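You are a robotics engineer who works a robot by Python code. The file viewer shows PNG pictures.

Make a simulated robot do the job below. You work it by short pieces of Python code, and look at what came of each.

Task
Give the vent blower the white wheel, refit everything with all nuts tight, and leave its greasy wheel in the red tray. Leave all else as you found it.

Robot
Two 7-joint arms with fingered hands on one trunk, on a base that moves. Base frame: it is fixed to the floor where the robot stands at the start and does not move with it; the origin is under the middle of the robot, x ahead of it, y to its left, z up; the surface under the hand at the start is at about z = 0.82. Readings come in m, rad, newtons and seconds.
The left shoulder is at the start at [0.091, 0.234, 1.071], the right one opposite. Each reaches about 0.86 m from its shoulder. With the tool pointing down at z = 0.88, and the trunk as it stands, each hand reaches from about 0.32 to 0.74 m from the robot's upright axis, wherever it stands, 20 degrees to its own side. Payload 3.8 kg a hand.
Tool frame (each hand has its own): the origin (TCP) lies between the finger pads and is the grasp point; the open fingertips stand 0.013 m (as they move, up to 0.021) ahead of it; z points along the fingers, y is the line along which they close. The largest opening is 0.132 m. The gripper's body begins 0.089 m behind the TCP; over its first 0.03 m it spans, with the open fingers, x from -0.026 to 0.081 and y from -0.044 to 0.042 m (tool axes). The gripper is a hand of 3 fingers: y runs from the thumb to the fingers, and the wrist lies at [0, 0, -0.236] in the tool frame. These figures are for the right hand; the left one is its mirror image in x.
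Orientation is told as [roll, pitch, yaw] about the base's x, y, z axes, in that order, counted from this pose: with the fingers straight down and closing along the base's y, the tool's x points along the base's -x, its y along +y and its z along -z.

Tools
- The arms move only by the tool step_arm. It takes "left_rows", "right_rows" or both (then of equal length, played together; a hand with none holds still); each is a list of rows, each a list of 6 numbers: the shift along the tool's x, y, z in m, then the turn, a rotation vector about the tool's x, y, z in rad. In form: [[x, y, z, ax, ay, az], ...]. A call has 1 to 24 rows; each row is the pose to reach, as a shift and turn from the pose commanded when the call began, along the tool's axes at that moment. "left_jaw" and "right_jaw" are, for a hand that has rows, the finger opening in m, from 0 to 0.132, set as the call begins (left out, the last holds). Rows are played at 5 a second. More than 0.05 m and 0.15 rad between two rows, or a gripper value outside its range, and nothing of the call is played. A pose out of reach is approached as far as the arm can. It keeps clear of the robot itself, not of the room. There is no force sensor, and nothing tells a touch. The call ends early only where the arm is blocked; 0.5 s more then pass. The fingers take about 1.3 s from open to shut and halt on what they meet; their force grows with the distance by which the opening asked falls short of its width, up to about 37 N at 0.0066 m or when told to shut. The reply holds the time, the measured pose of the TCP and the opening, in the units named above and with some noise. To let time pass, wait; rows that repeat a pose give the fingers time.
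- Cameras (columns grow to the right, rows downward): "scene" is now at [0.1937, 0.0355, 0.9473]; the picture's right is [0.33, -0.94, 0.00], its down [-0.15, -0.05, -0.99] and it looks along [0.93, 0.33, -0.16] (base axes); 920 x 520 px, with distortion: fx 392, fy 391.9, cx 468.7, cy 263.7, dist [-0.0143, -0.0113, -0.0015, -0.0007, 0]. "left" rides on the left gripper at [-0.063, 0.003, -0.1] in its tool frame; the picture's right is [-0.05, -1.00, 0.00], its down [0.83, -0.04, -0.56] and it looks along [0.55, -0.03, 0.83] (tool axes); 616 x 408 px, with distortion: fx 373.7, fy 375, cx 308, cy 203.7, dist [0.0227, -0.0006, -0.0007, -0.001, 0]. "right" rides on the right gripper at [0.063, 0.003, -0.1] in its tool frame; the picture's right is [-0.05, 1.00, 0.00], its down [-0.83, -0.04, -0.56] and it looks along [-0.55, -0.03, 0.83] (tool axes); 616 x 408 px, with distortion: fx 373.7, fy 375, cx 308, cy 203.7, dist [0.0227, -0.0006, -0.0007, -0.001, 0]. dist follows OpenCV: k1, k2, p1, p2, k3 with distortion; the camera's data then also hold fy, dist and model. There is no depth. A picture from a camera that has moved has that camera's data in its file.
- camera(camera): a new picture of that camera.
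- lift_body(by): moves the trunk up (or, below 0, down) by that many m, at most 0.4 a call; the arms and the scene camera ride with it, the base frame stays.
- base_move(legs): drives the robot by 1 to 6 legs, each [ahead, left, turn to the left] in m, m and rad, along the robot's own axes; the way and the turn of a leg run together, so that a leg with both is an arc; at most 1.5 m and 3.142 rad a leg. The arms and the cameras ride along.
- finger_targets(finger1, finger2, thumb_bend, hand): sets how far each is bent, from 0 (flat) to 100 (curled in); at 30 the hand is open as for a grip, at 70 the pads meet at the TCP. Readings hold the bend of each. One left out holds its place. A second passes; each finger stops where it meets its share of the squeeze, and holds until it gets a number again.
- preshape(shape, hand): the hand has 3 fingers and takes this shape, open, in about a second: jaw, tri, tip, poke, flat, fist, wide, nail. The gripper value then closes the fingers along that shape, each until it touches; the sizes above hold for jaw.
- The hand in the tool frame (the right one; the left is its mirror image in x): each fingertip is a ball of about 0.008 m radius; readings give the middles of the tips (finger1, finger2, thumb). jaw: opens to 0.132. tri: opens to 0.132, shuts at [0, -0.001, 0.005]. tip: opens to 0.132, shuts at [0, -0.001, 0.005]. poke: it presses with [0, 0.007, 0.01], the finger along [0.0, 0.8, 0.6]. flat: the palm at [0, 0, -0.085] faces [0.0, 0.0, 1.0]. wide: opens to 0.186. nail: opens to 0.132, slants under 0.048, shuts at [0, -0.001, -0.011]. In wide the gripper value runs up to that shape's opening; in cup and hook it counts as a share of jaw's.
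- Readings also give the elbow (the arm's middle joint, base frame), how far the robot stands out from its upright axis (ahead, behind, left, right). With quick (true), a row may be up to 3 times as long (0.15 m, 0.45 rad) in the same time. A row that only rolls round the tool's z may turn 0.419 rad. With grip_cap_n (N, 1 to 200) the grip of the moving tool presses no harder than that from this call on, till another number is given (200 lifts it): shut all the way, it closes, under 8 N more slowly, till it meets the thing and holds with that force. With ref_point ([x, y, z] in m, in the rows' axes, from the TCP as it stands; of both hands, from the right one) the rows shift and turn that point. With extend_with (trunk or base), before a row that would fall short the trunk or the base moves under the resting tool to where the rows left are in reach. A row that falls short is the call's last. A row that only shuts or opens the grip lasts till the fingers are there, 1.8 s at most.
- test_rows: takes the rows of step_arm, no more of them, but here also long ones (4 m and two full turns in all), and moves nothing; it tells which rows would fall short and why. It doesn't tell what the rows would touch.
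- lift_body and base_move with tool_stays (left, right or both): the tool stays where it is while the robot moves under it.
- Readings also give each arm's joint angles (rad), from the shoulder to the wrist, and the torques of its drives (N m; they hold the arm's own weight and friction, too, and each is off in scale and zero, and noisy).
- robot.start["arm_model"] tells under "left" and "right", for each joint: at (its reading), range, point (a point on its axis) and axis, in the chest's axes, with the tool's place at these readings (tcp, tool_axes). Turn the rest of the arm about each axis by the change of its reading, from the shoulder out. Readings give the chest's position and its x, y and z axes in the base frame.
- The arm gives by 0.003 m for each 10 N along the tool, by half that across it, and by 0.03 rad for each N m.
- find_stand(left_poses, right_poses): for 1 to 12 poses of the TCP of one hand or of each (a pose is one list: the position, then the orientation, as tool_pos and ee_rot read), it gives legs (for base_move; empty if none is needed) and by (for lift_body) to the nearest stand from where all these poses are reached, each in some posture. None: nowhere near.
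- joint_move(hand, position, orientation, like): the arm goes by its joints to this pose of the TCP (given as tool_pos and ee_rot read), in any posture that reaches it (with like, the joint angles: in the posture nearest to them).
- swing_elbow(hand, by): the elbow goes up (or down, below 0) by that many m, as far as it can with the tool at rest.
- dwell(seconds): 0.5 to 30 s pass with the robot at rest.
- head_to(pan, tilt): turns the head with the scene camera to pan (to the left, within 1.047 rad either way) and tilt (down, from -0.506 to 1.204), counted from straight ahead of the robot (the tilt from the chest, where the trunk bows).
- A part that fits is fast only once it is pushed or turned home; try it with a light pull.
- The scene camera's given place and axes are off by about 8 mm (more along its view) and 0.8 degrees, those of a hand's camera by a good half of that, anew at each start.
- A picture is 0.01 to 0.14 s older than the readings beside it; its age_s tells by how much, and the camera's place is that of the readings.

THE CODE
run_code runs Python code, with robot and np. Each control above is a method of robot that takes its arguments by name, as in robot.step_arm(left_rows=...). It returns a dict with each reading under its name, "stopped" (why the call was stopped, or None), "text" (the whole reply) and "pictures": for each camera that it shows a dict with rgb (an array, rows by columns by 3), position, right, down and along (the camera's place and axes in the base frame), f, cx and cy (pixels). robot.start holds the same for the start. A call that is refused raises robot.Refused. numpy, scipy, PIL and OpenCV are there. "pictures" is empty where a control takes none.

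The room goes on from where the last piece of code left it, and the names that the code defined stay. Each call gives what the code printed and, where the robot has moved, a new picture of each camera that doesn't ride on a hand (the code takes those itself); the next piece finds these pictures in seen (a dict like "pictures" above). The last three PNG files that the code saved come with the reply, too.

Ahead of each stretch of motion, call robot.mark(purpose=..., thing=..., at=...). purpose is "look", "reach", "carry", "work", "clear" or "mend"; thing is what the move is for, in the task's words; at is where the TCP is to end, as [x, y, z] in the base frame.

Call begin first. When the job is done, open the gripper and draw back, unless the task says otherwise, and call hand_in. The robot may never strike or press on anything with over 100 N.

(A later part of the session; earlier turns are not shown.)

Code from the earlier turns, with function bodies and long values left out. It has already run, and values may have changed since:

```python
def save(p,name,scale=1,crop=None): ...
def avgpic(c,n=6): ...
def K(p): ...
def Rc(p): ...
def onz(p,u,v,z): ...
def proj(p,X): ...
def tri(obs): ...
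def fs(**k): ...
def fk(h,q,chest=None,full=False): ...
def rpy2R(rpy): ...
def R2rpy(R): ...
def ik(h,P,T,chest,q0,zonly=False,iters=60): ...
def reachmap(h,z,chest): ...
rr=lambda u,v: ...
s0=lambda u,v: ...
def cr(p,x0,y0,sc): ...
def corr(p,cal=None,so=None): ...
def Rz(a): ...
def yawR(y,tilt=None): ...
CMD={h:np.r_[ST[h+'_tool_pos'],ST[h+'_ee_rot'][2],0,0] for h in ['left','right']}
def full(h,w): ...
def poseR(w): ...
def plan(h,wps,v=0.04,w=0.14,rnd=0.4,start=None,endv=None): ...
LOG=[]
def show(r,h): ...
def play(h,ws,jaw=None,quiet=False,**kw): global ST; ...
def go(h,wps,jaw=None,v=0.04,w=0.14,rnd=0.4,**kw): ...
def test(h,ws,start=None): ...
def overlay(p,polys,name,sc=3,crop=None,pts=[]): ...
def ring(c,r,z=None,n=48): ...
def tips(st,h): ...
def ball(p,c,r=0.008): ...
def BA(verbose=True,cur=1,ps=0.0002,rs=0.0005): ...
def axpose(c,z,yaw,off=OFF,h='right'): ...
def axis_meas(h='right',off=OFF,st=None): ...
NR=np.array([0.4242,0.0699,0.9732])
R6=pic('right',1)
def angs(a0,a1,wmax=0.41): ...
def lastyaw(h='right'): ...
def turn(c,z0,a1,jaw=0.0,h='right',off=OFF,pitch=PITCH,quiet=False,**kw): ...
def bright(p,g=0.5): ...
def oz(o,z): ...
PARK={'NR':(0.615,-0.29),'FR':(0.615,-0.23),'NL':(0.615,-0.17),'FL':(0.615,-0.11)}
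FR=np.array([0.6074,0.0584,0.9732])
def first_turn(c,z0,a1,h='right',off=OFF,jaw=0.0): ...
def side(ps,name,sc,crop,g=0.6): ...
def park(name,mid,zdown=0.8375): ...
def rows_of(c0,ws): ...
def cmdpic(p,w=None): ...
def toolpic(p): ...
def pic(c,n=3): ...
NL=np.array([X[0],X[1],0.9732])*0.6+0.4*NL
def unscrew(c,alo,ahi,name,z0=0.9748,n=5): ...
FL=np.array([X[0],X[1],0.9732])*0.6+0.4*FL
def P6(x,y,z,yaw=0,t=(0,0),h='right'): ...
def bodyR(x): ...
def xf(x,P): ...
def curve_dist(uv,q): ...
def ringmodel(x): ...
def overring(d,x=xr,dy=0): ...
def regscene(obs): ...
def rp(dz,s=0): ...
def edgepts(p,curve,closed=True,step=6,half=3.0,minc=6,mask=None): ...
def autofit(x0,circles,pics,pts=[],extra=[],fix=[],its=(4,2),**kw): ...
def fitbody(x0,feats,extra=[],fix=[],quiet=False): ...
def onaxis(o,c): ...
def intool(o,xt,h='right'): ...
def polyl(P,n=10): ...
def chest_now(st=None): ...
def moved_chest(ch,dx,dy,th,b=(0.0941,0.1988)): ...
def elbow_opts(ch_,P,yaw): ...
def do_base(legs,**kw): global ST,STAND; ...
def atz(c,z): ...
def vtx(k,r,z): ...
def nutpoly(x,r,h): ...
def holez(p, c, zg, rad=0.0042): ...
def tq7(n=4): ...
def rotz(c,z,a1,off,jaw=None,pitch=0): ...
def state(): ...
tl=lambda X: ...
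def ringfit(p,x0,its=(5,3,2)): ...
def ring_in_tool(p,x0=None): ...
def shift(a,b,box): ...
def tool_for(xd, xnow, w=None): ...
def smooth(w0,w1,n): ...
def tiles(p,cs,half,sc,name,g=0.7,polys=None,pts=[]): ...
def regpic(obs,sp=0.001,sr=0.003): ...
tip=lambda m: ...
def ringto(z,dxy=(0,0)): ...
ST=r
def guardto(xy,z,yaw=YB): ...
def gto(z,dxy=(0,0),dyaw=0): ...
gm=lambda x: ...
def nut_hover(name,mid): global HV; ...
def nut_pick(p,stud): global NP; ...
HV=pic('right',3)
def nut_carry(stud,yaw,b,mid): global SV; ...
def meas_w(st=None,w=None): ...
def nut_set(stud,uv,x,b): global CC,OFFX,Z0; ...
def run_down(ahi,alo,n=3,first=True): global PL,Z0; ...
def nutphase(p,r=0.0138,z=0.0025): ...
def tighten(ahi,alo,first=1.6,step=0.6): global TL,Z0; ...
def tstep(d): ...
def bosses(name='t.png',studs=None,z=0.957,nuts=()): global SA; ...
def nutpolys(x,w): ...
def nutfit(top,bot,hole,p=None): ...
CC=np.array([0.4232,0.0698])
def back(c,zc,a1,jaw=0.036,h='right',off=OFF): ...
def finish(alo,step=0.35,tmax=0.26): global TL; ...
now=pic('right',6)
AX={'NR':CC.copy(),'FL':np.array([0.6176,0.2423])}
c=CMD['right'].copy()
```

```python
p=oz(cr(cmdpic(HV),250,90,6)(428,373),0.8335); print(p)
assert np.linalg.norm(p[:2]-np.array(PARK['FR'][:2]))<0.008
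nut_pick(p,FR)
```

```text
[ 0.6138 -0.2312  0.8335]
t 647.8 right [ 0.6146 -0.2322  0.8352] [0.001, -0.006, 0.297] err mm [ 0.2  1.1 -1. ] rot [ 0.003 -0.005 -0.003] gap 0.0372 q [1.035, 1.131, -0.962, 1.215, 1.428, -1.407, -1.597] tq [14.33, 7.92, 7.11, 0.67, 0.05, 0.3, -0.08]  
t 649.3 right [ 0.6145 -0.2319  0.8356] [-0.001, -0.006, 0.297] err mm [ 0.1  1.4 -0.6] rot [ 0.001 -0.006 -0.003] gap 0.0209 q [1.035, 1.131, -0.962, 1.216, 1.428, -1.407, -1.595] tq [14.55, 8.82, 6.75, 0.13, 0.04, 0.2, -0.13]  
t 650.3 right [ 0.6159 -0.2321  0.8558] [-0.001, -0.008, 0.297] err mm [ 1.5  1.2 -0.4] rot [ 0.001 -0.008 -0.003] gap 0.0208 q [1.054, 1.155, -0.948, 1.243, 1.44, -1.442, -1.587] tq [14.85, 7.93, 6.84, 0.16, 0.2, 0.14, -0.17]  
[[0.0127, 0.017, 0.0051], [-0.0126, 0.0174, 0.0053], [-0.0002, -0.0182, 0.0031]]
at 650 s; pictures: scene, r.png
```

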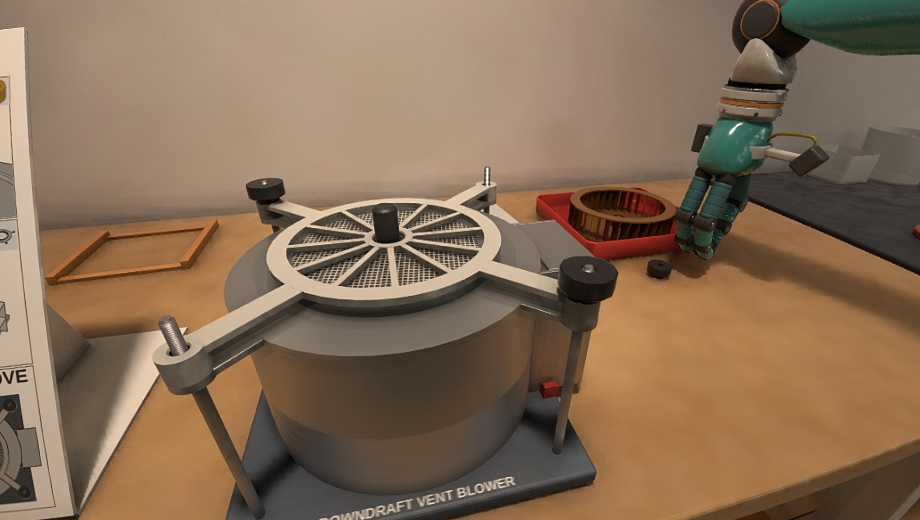

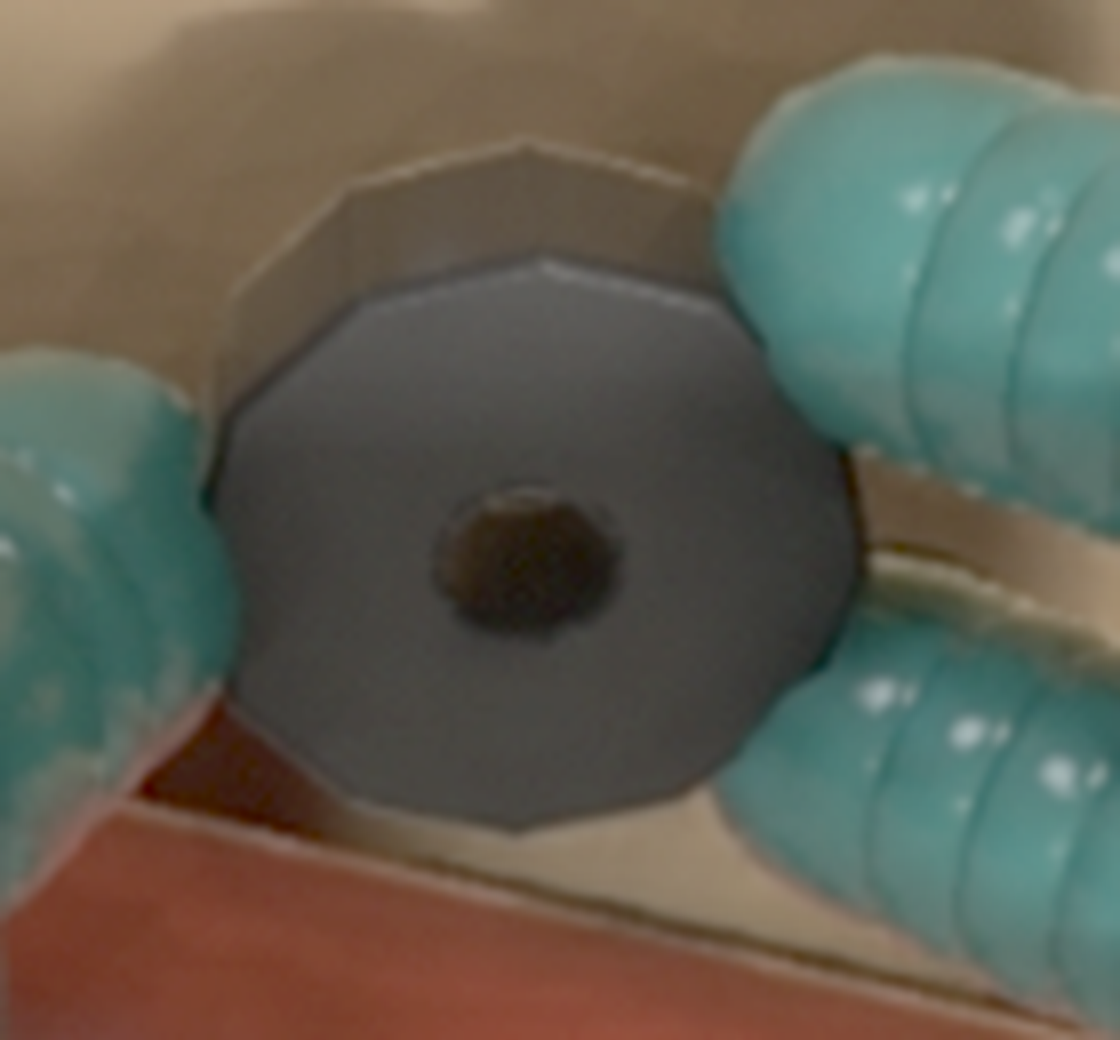

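```python
xN,bN=nutfit({0:(537,255),11:(362,301),10:(232,412),6:(518,832),7:(350,797),5:(687,793),3:(866,560),1:(722,297)},{0:(528,143),11:(350,193),10:(230,302)},(528,564))
d_=xN[2]-0.0018; xN[2]-=d_*0.7; xN[0]+=d_*0.7*0.63; bN=xf(xN,[0,0,0.015])[0]; print(xN,bN)
assert abs(xN[3])<0.04 and abs(xN[4])<0.04
nut_carry(FR,2.3,bN,[[0.61,-0.08,1.04,1.6]])
```

```text
pose [-0.0009  0.0018  0.0034  0.0455  0.0026  0.0663] {} med 0.18 max 1.0
bottom centre in tool [-0.0009  0.0016  0.0184]
[-0.0002  0.0018  0.0023  0.0137  0.0008  0.0663] [-0.0002  0.0016  0.0173]
every row is in reach
right fingertips at the last pose, as now bent (base frame): [[0.604, 0.04, 0.971], [0.588, 0.058, 0.97], [0.622, 0.072, 0.973]]
t 654.0 right [0.6084 0.0596 1.0323] [-0.007, 0.008, 2.303] err mm [-0.3  0.3  0.7] rot [-0.001 -0.011  0.003] gap 0.0208 q [1.555, 0.815, -1.033, 1.47, 1.56, -1.77, -2.896] tq [17.22, 3.33, 7.27, -0.41, 0.16, 0.15, -0.1]  
[5.934, 0.0]
at 654 s; pictures: scene, r.png
```

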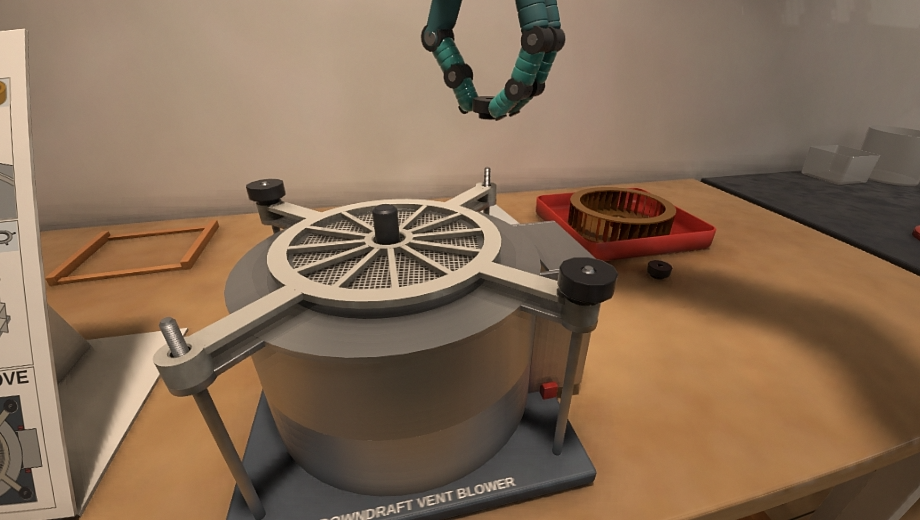

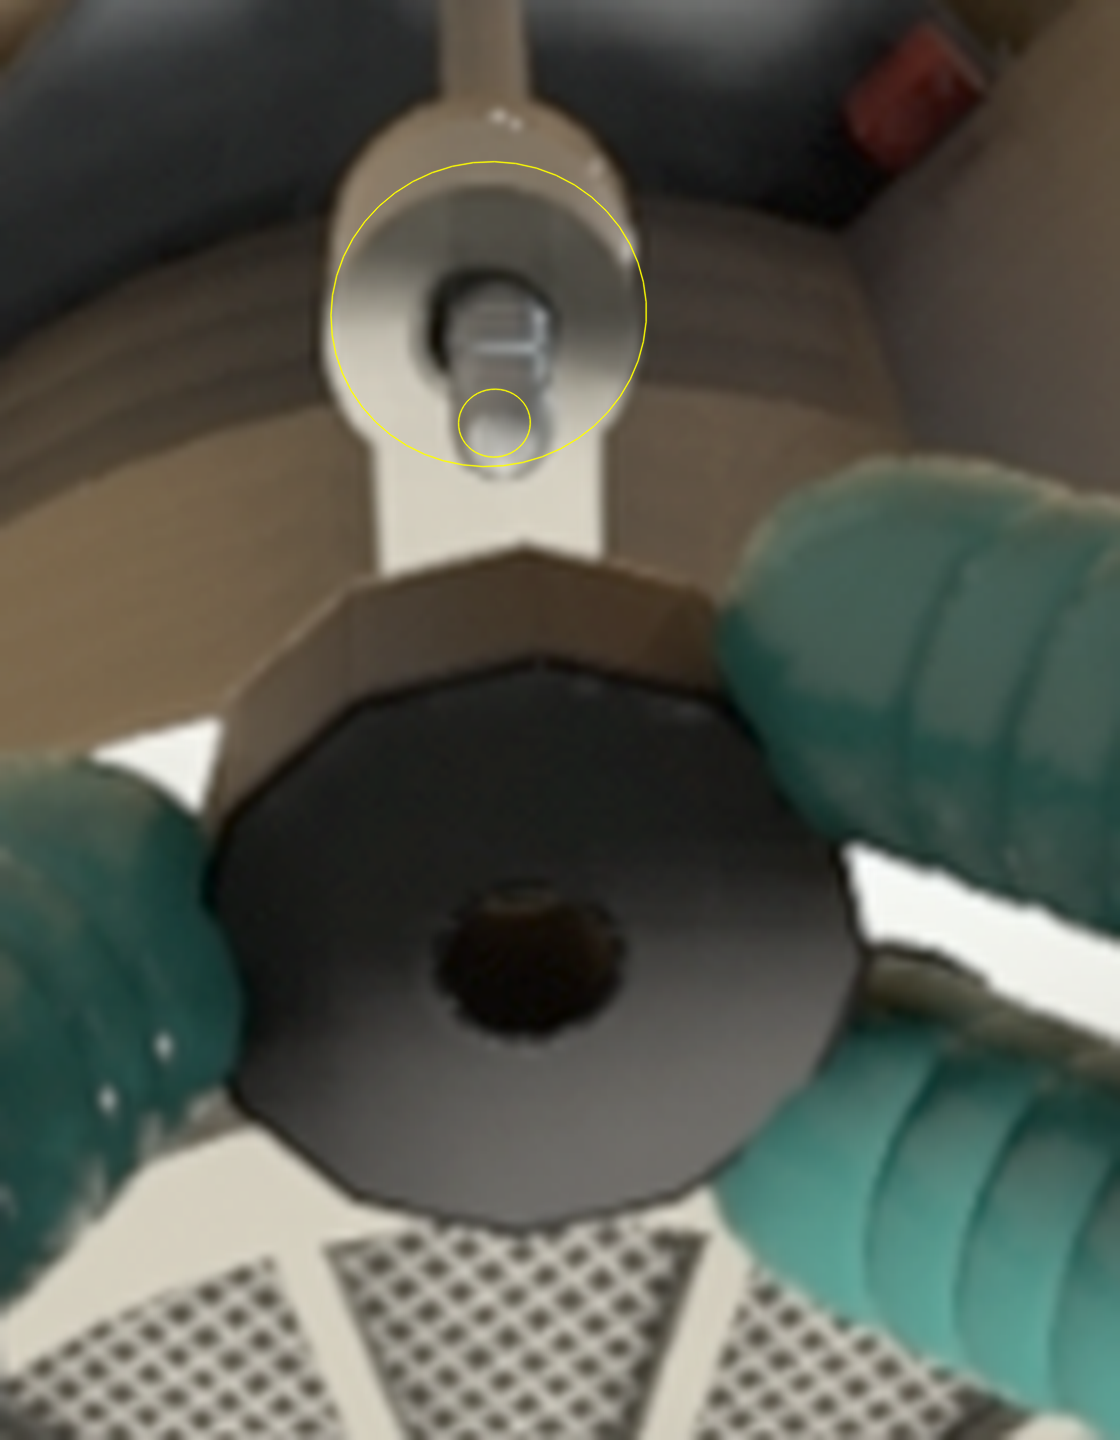

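```python
A1=nut_set(FR,(502,440),xN,bN)
```

```text
tip [0.607  0.0588 0.9732] aim [0.6068 0.0588] nominal [0.6074 0.0584]
t 656.3 right [0.6087 0.0605 0.9789] [-0.004, 0.004, 2.301] err mm [ 0.6  0.7 -0.4] rot [-0.    -0.006  0.001] gap 0.0205 q [1.47, 0.799, -1.063, 1.494, 1.497, -1.696, -2.889] tq [18.33, 4.41, 7.98, 0.24, 0.0, -0.04, -0.07]
at 656 s; pictures: scene, r.png, s.png
```

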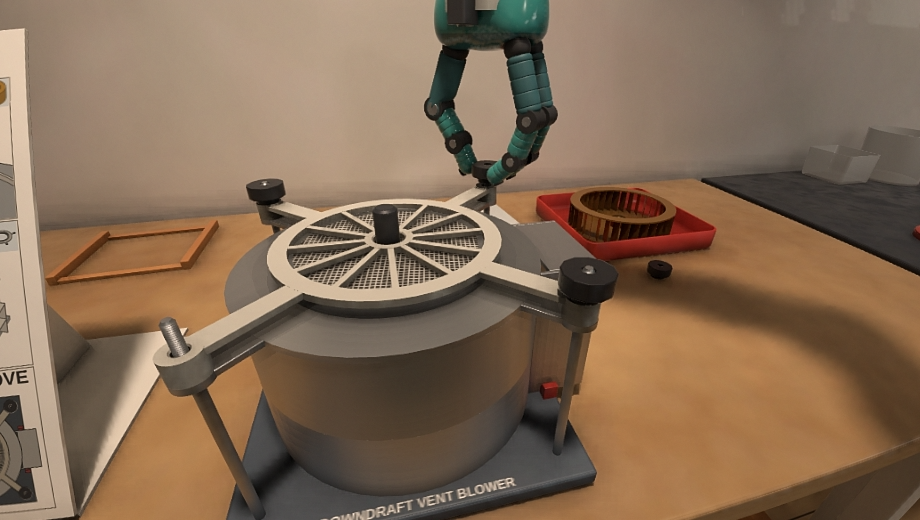

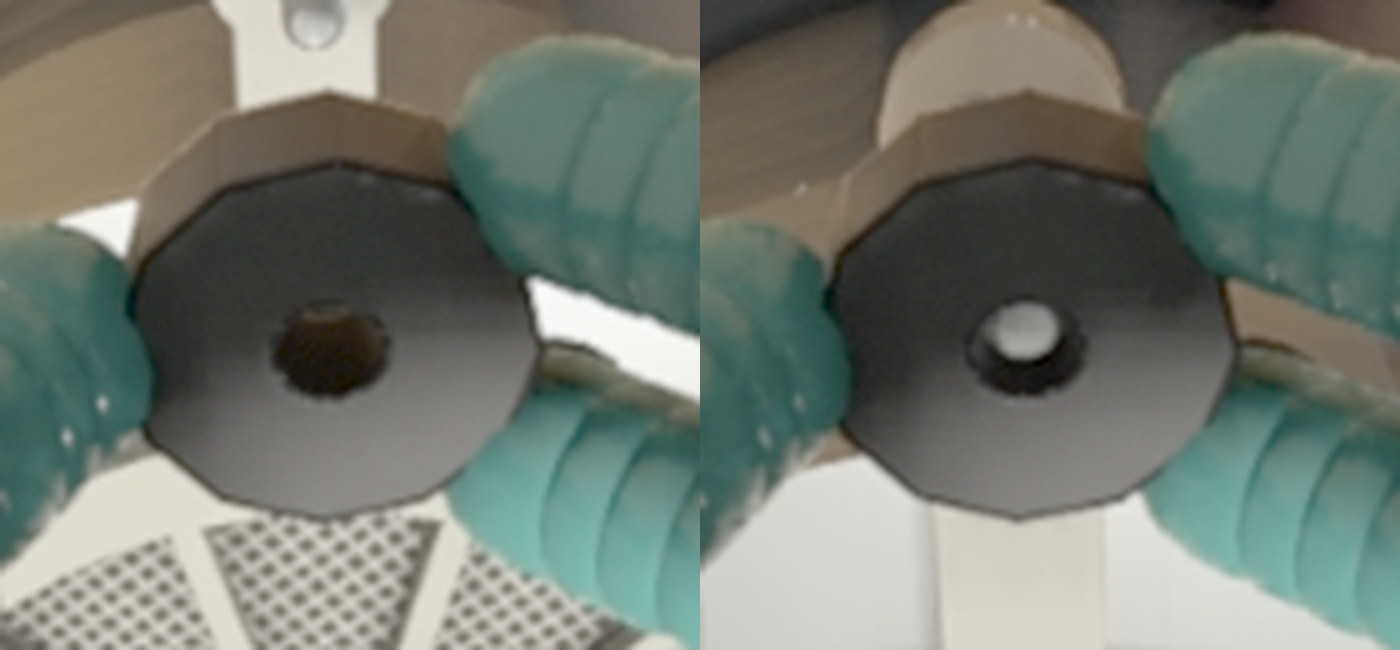

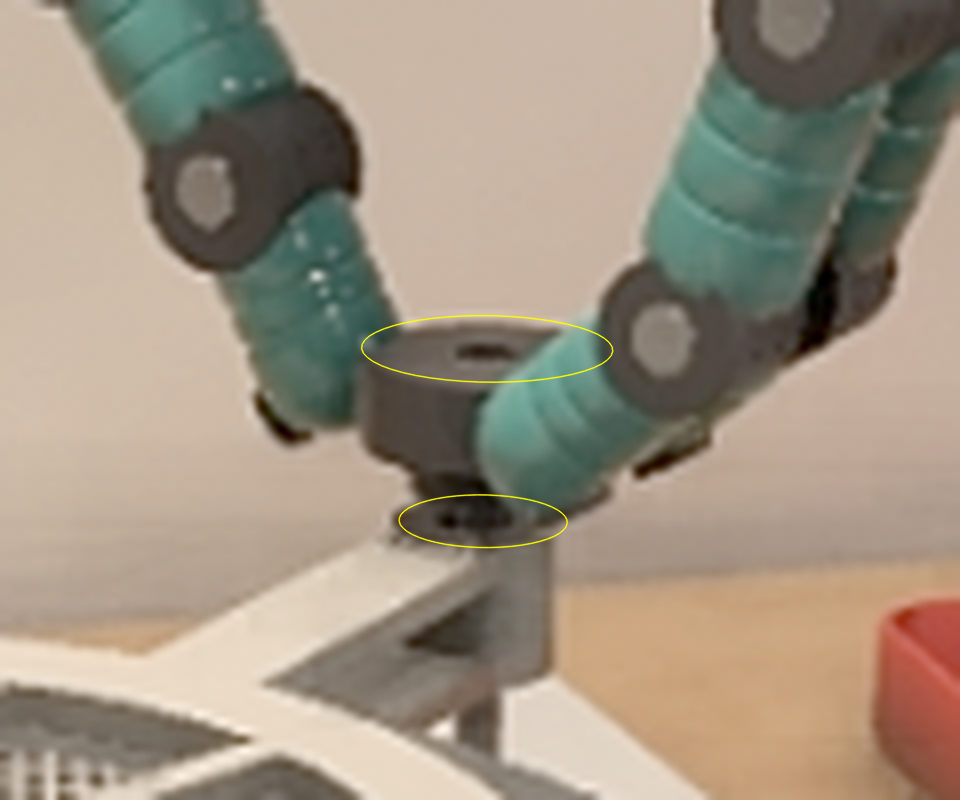

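```python
CC=np.array([0.6072,0.0590])
run_down(2.28,-3.5,4,first=True); state()
bosses(nuts=(FL,NR,FR))
```

```text
t 660.1 right [0.6086 0.0605 0.9771] [-0.005, 0.003, 2.783] err mm [ 0.7  0.  -0.4] rot [ 0.004 -0.005 -0.   ] gap 0.0212 q [1.405, 0.761, -0.948, 1.494, 1.421, -1.772, 2.904] tq [18.63, 4.53, 7.66, -0.23, -0.61, 0.33, -0.09]  
t 669.2 right [0.6078 0.0624 0.9767] [0.003, 0.005, 2.783] err mm [-0.1  1.3 -0.3] rot [-0.005 -0.004 -0.   ] gap 0.0211 q [1.41, 0.757, -0.96, 1.491, 1.424, -1.772, 2.904] tq [20.42, 3.64, 8.67, 0.77, 0.06, 0.63, -0.08]  
t 678.5 right [0.6071 0.0613 0.9762] [0.0, 0.005, 2.775] err mm [-0.8  0.2  0.1] rot [-0.002 -0.005 -0.008] gap 0.0223 q [1.401, 0.754, -0.949, 1.491, 1.415, -1.773, 2.909] tq [18.03, 4.12, 8.21, 0.13, -0.23, 0.99, -0.05]  
t 687.2 right [0.6072 0.0627 0.9751] [-0.005, 0.007, 2.783] err mm [-0.7  1.6 -0.1] rot [ 0.002 -0.008 -0.   ] gap 0.0199 q [1.401, 0.759, -0.953, 1.497, 1.415, -1.765, 2.906] tq [18.72, 5.11, 8.48, 0.66, -0.36, 0.63, -0.12]  
yaw cmd -3.50 lag -0.000 tq7 -0.12 gap 0.0199 z 0.9751 [18.72, 5.11, 8.48, 0.66, -0.36, 0.63, -0.12]
at 687 s; pictures: scene, r.png, t.png
```

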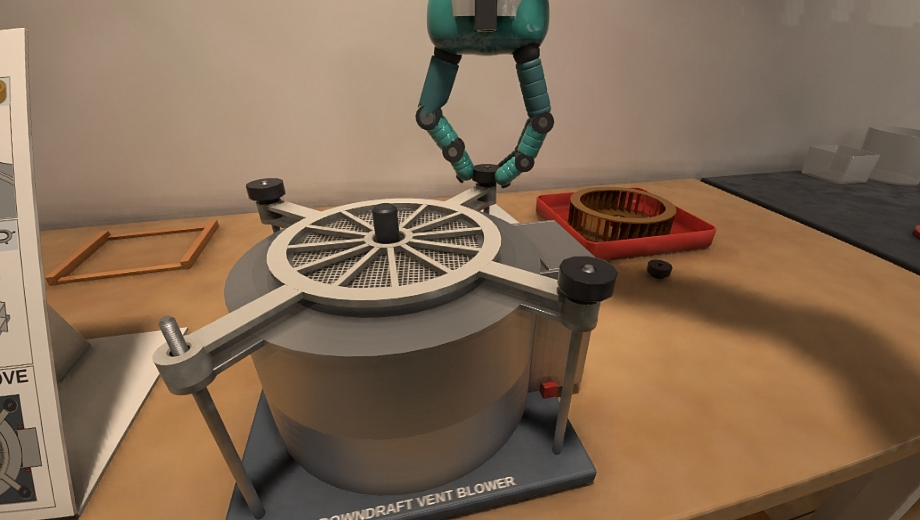

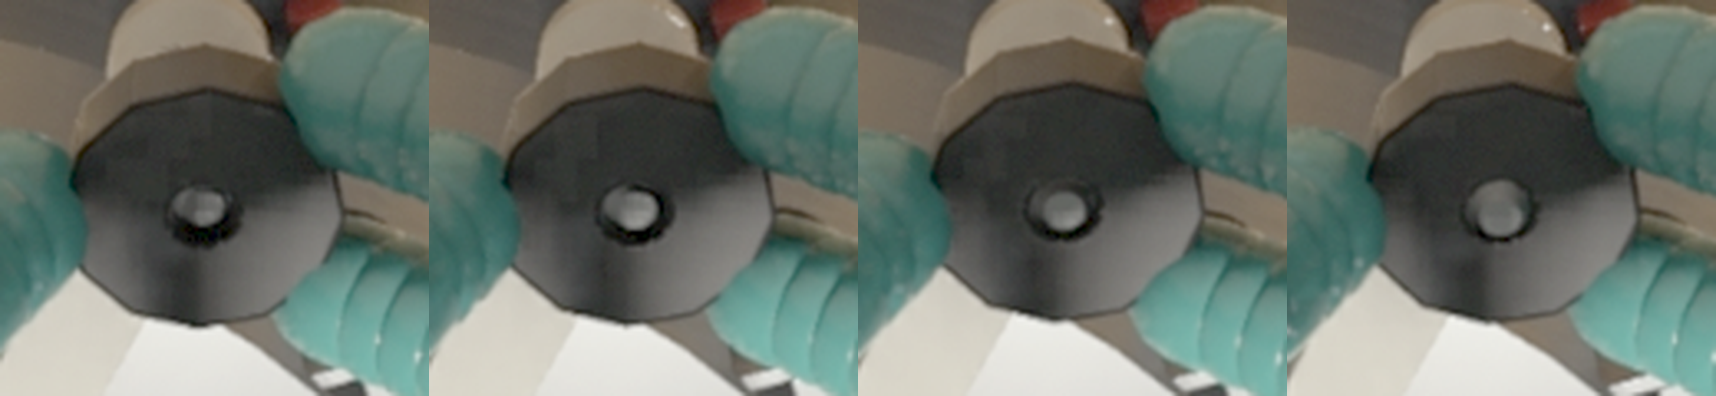

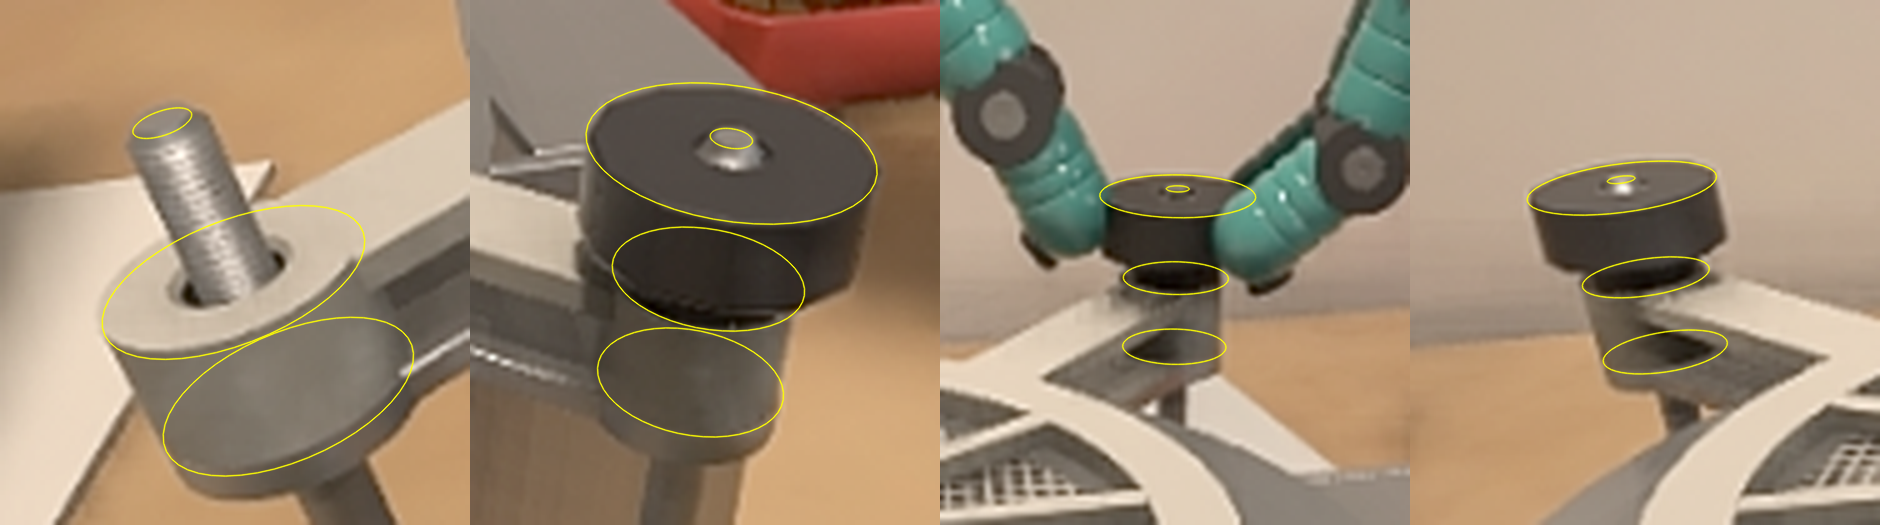

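```python
CC=np.array([0.6070,0.0594]); AX['FR']=CC.copy()
tighten(2.28,-3.5,first=2.6,step=0.6)
if ST['right_joint torques'][6]<0.22: finish(-3.5,0.3,tmax=0.22)
bosses(nuts=(FL,NR,FR))
```

```text
yaw cmd -0.32 lag -0.007 tq7 -0.08 gap 0.0208 z 0.9740 [16.95, 2.51, 8.27, 1.53, 1.29, 0.03, -0.08]
    nut angle mod 30deg 0.069 [1.88 2.85 1.73 0.13]
yaw cmd -0.92 lag -0.011 tq7 -0.08 gap 0.0209 z 0.9738 [18.16, 0.69, 8.07, 2.2, 1.46, 0.89, -0.08]
    nut angle mod 30deg 0.008 [0.16 2.95 3.76 0.11]
yaw cmd -1.52 lag -0.003 tq7 0.06 gap 0.0209 z 0.9744 [18.99, 1.26, 8.55, 0.94, 0.68, 1.15, 0.06]
    nut angle mod 30deg 0.482 [-0.06  3.01  4.01  0.09]
yaw cmd -2.12 lag 0.004 tq7 0.21 gap 0.0209 z 0.9739 [18.6, 3.38, 8.93, 0.43, 0.1, 1.27, 0.21]
    nut angle mod 30deg 0.446 [1.7  3.05 1.59 0.06]
yaw cmd -2.42 lag 0.007 tq7 0.25 gap 0.0209 z 0.9752 [18.55, 4.46, 8.99, 0.09, -0.32, 1.17, 0.25]
    nut angle mod 30deg 0.179 [1.69 2.98 1.42 0.03]
    slip so far -0.03
at 699 s; pictures: scene, r.png, t.png
```

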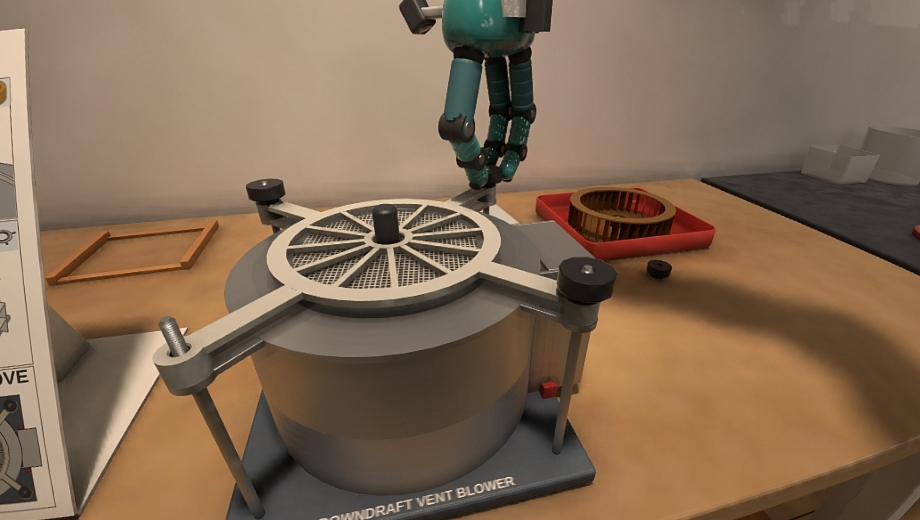

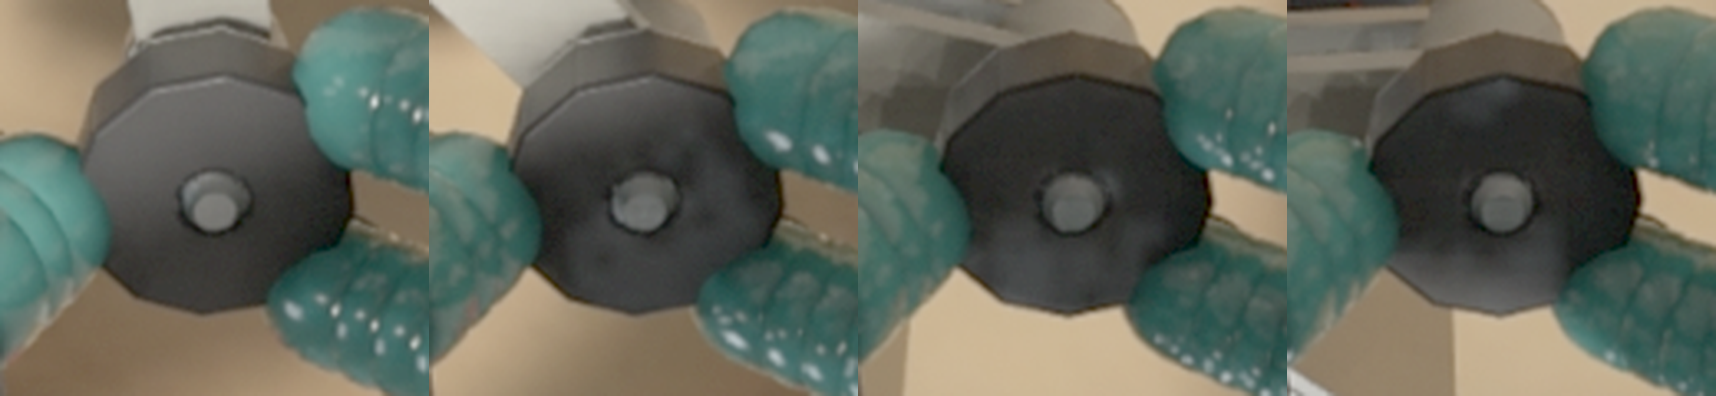

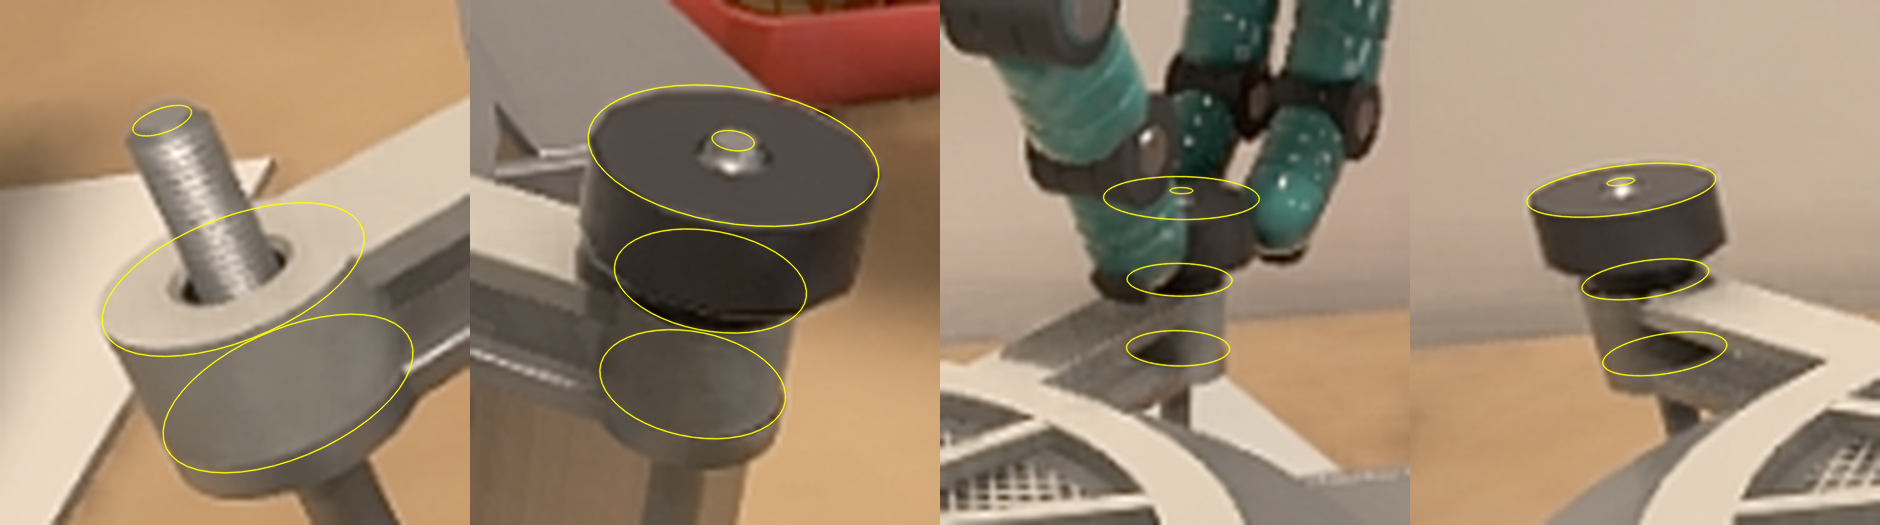

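```python
robot.mark(purpose='clear',thing='black nut',at=[CC[0],CC[1],1.005])
c=CMD['right'].copy()
play('right',[c,c+[0,0,.008,0,0,0],c+[0,0,.03,0,0,0]],jaw=0.036)
nut_hover('NL',[[0.607,0.02,1.03,-1.95],[0.611,-0.14,1.0,-0.2]])
```

```text
t 700.5 right [0.6057 0.062  1.0055] [0.004, 0.005, -2.42] err mm [0.3 0.9 0.1] rot [ 0.    -0.006 -0.   ] gap 0.0354 q [1.468, 0.785, -0.972, 1.497, 1.484, -1.785, 1.838] tq [17.87, 3.39, 7.22, 0.14, 0.07, 0.21, -0.15]  
t 705.3 right [ 0.6169 -0.1704  0.8674] [-0.001, -0.006, 0.3] err mm [ 1.5  1.3 -1. ] rot [ 0.001 -0.006 -0.   ] gap 0.0355 q [1.133, 1.124, -1.026, 1.363, 1.447, -1.457, -1.41] tq [15.72, 6.81, 7.68, 0.09, 0.0, 0.17, -0.15]
at 705 s; pictures: scene, r.png
```

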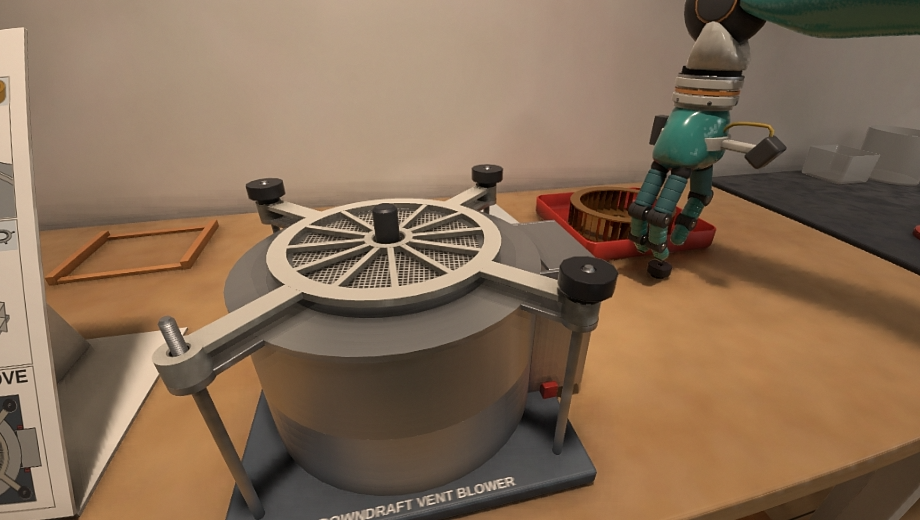

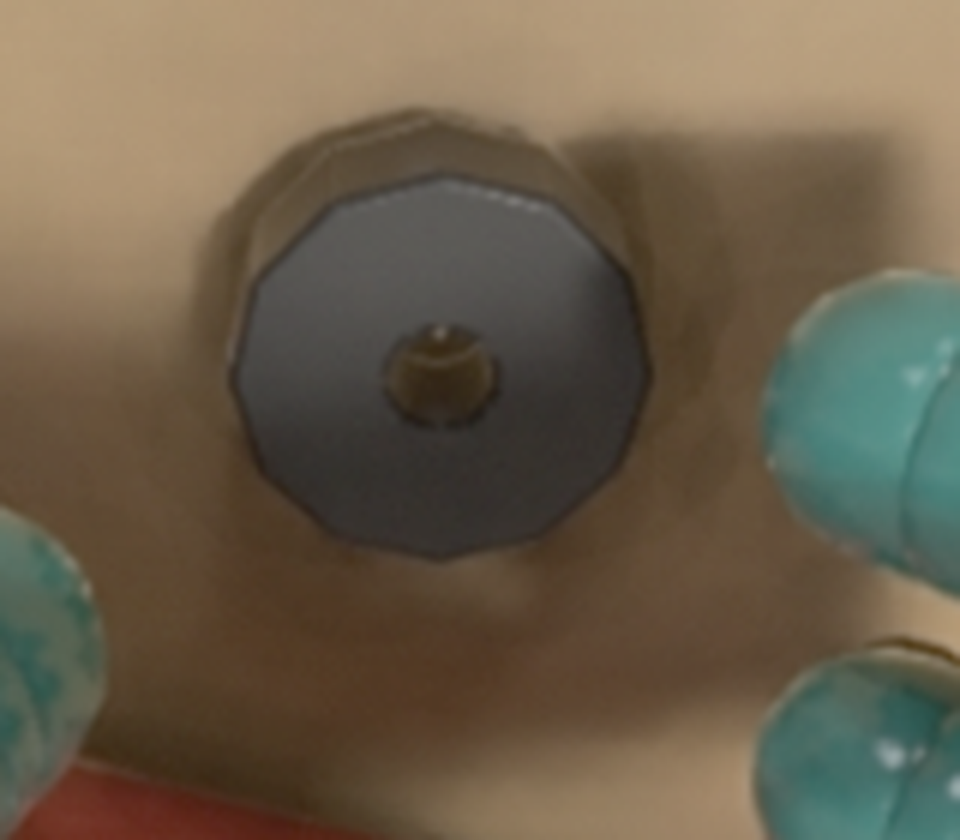

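```python
p=oz(cr(cmdpic(HV),250,90,6)(441,376),0.8335); print(p)
assert np.linalg.norm(p[:2]-np.array(PARK['NL'][:2]))<0.008
nut_pick(p,NL)
```

```text
[ 0.6138 -0.1703  0.8335]
t 706.5 right [ 0.6152 -0.1717  0.8367] [-0.001, -0.006, 0.298] err mm [0.9 0.7 0.5] rot [ 0.001 -0.006 -0.002] gap 0.0355 q [1.091, 1.091, -1.037, 1.332, 1.417, -1.405, -1.421] tq [15.56, 6.93, 6.41, 0.37, -0.01, 0.28, -0.17]  
t 707.6 right [ 0.6155 -0.1715  0.837 ] [-0.001, -0.006, 0.298] err mm [1.2 0.9 0.8] rot [ 0.001 -0.006 -0.002] gap 0.0195 q [1.091, 1.091, -1.037, 1.332, 1.417, -1.405, -1.421] tq [14.85, 7.8, 7.12, 0.35, 0.07, 0.27, -0.06]  
t 708.7 right [ 0.6144 -0.172   0.8574] [-0.001, -0.007, 0.299] err mm [0.1 0.4 1.2] rot [ 0.001 -0.007 -0.001] gap 0.0195 q [1.11, 1.117, -1.021, 1.363, 1.433, -1.44, -1.408] tq [14.89, 7.66, 7.33, 0.38, 0.1, 0.13, -0.14]  
[[0.0121, 0.0199, 0.0052], [-0.0122, 0.0178, 0.0043], [0.0001, -0.016, 0.0039]]
at 709 s; pictures: scene, r.png
```

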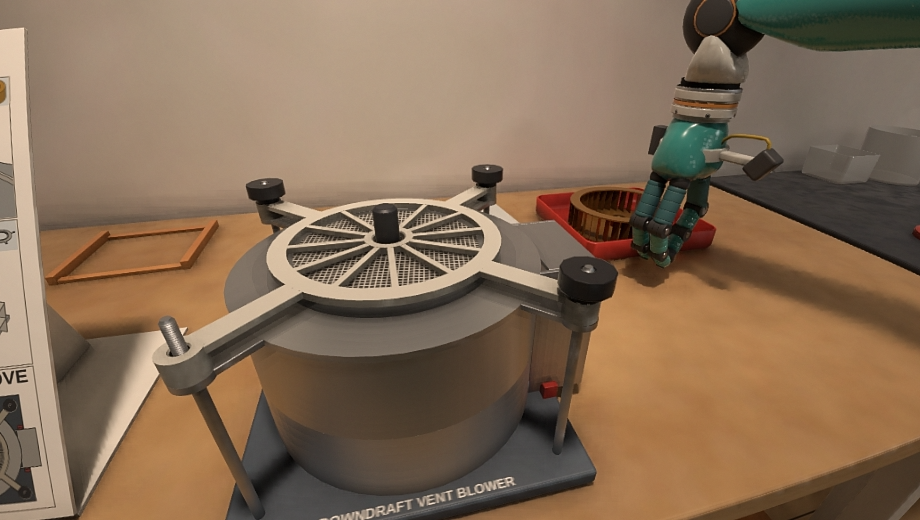

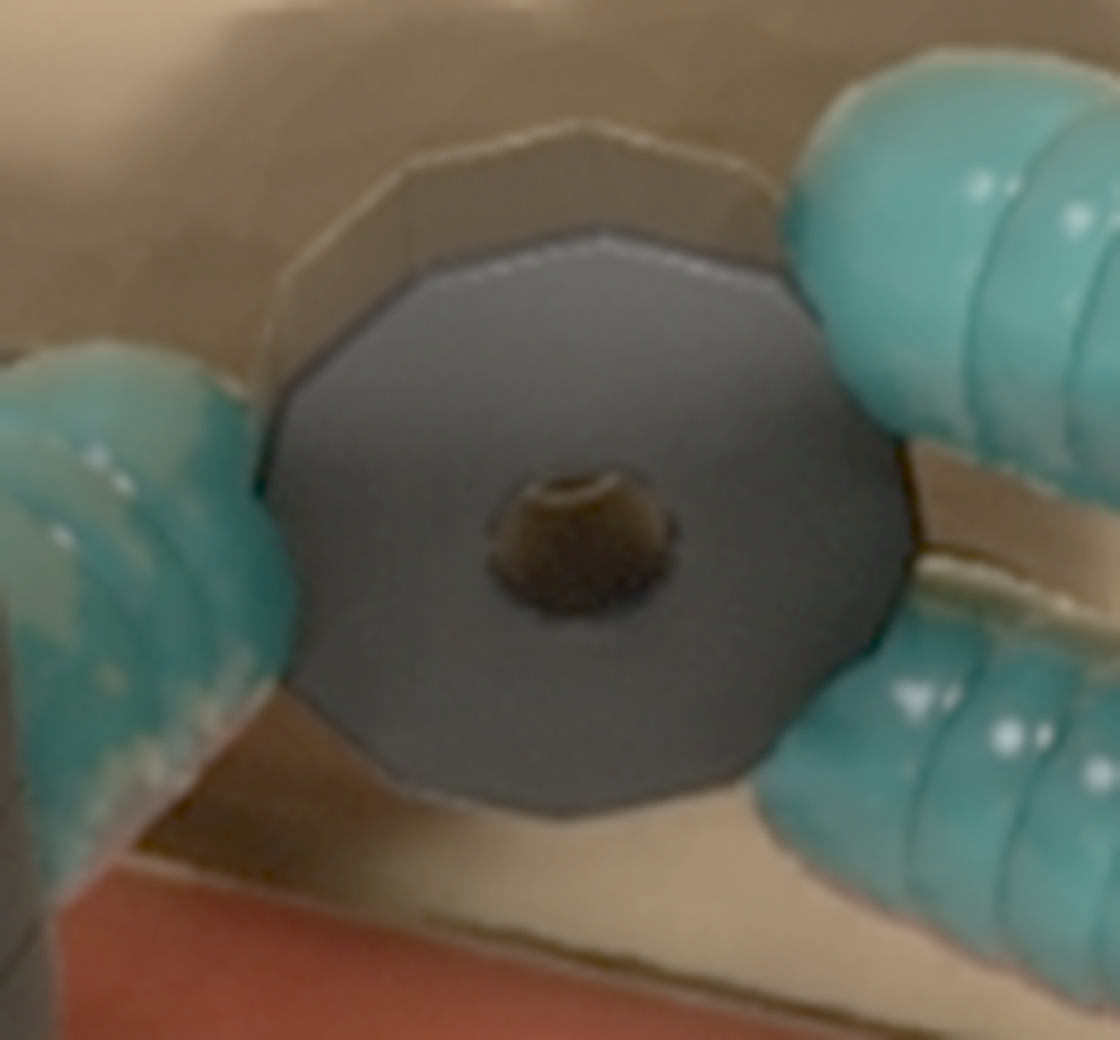

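```python
xN,bN=nutfit({0:(599,229),11:(420,275),10:(287,390),6:(568,820),7:(400,782),5:(737,780),3:(922,543),1:(782,273)},{0:(585,124),11:(410,168),10:(283,281),1:(748,167)},(581,544))
d_=xN[2]-0.003; xN[2]-=d_*0.7; xN[0]+=d_*0.7*0.63; bN=xf(xN,[0,0,0.015])[0]; print(xN,bN)
assert abs(xN[3])<0.04 and abs(xN[4])<0.04
nut_carry(NL,2.88,bN,[[0.585,-0.05,1.045,1.45],[0.47,0.18,1.045,2.55]])
```

```text
pose [ 0.      0.0041  0.0031  0.0349 -0.0152  0.0716] {} med 0.14 max 0.9
bottom centre in tool [-0.      0.0039  0.0181]
[ 0.0001  0.0041  0.003   0.0105 -0.0045  0.0716] [0.     0.0039 0.018 ]
every row is in reach
right fingertips at the last pose, as now bent (base frame): [[0.442, 0.235, 0.97], [0.42, 0.243, 0.97], [0.44, 0.273, 0.971]]
t 713.2 right [0.4356 0.2581 1.0313] [-0.004, 0.009, 2.876] err mm [-0.2  1.1 -0.3] rot [ 0.002 -0.01  -0.004] gap 0.0189 q [1.71, 0.435, -1.098, 1.792, 1.639, -1.737, -2.735] tq [14.67, 3.65, 7.83, -0.34, -0.03, 0.33, -0.07]  
[5.76, -0.175]
at 713 s; pictures: scene, r.png
```

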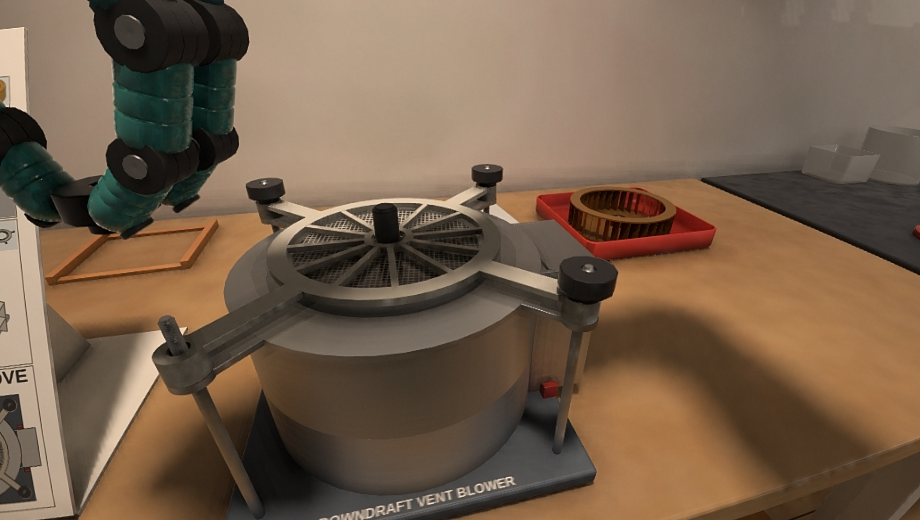

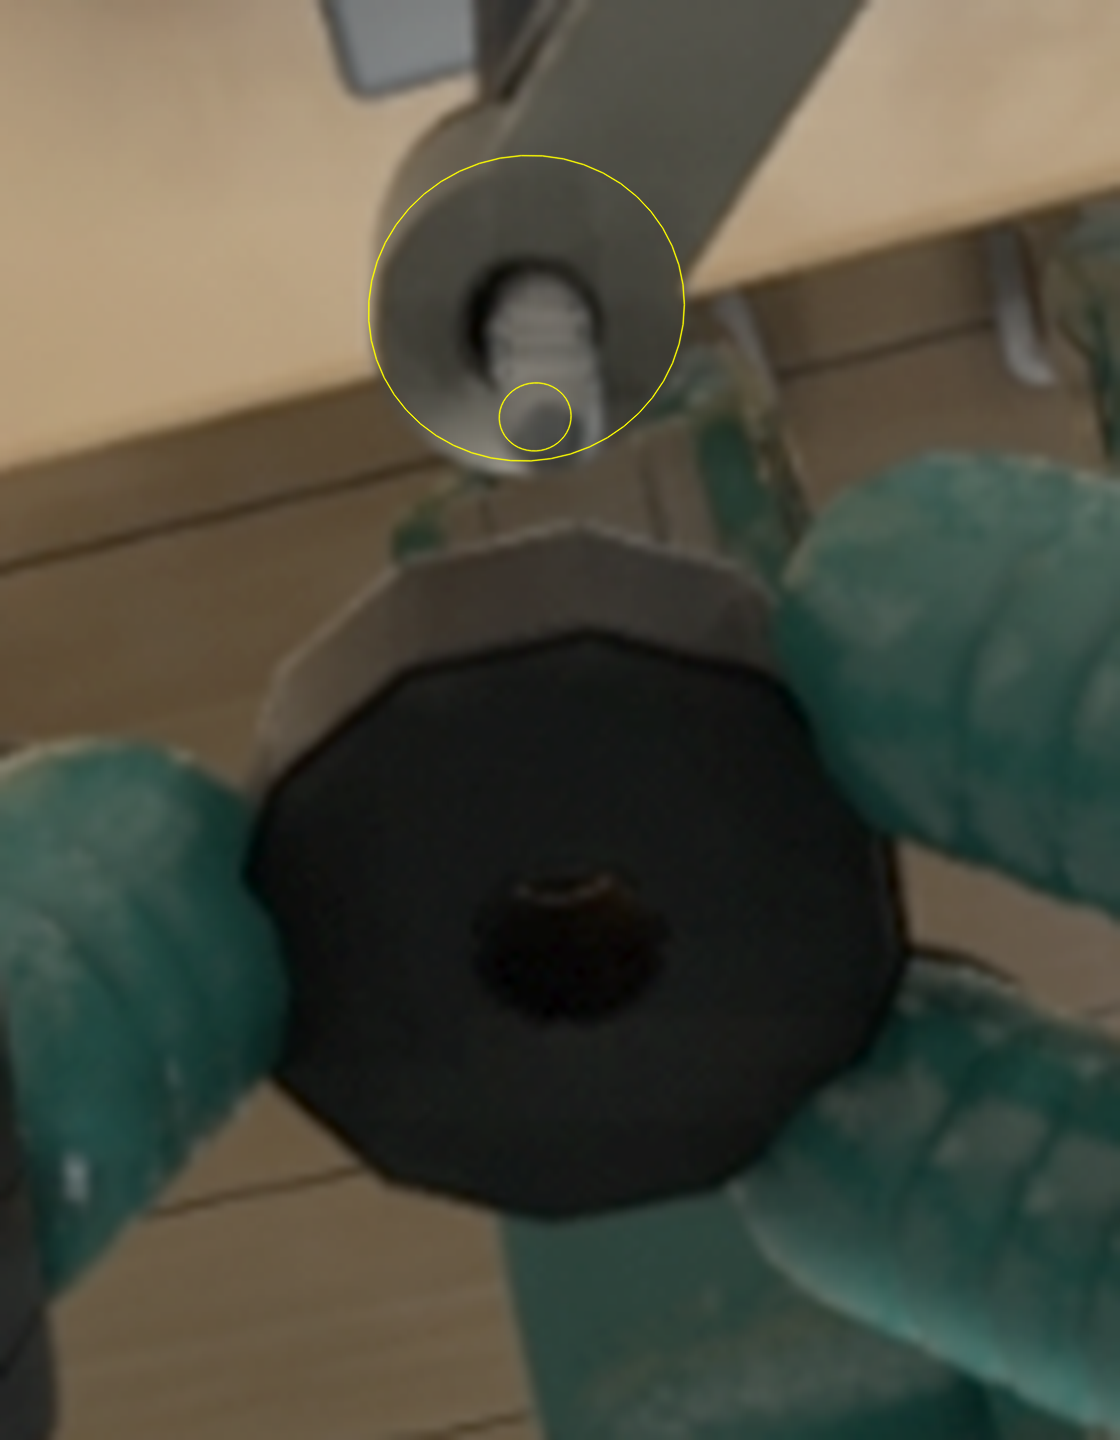

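```python
xN[1]-=0.0005; bN[1]-=0.0005
A1=nut_set(NL,(550,436),xN,bN)
```

```text
tip [0.4341 0.2528 0.9732] aim [0.4339 0.2528] nominal [0.4349 0.2532]
t 715.4 right [0.435  0.2577 0.9782] [-0.003, 0.006, 2.875] err mm [ 0.3  1.6 -1.8] rot [ 0.001 -0.007 -0.005] gap 0.0189 q [1.627, 0.422, -1.168, 1.819, 1.543, -1.676, -2.731] tq [15.59, 3.33, 7.23, -0.1, -0.1, 0.24, -0.16]
at 715 s; pictures: scene, r.png, s.png
```

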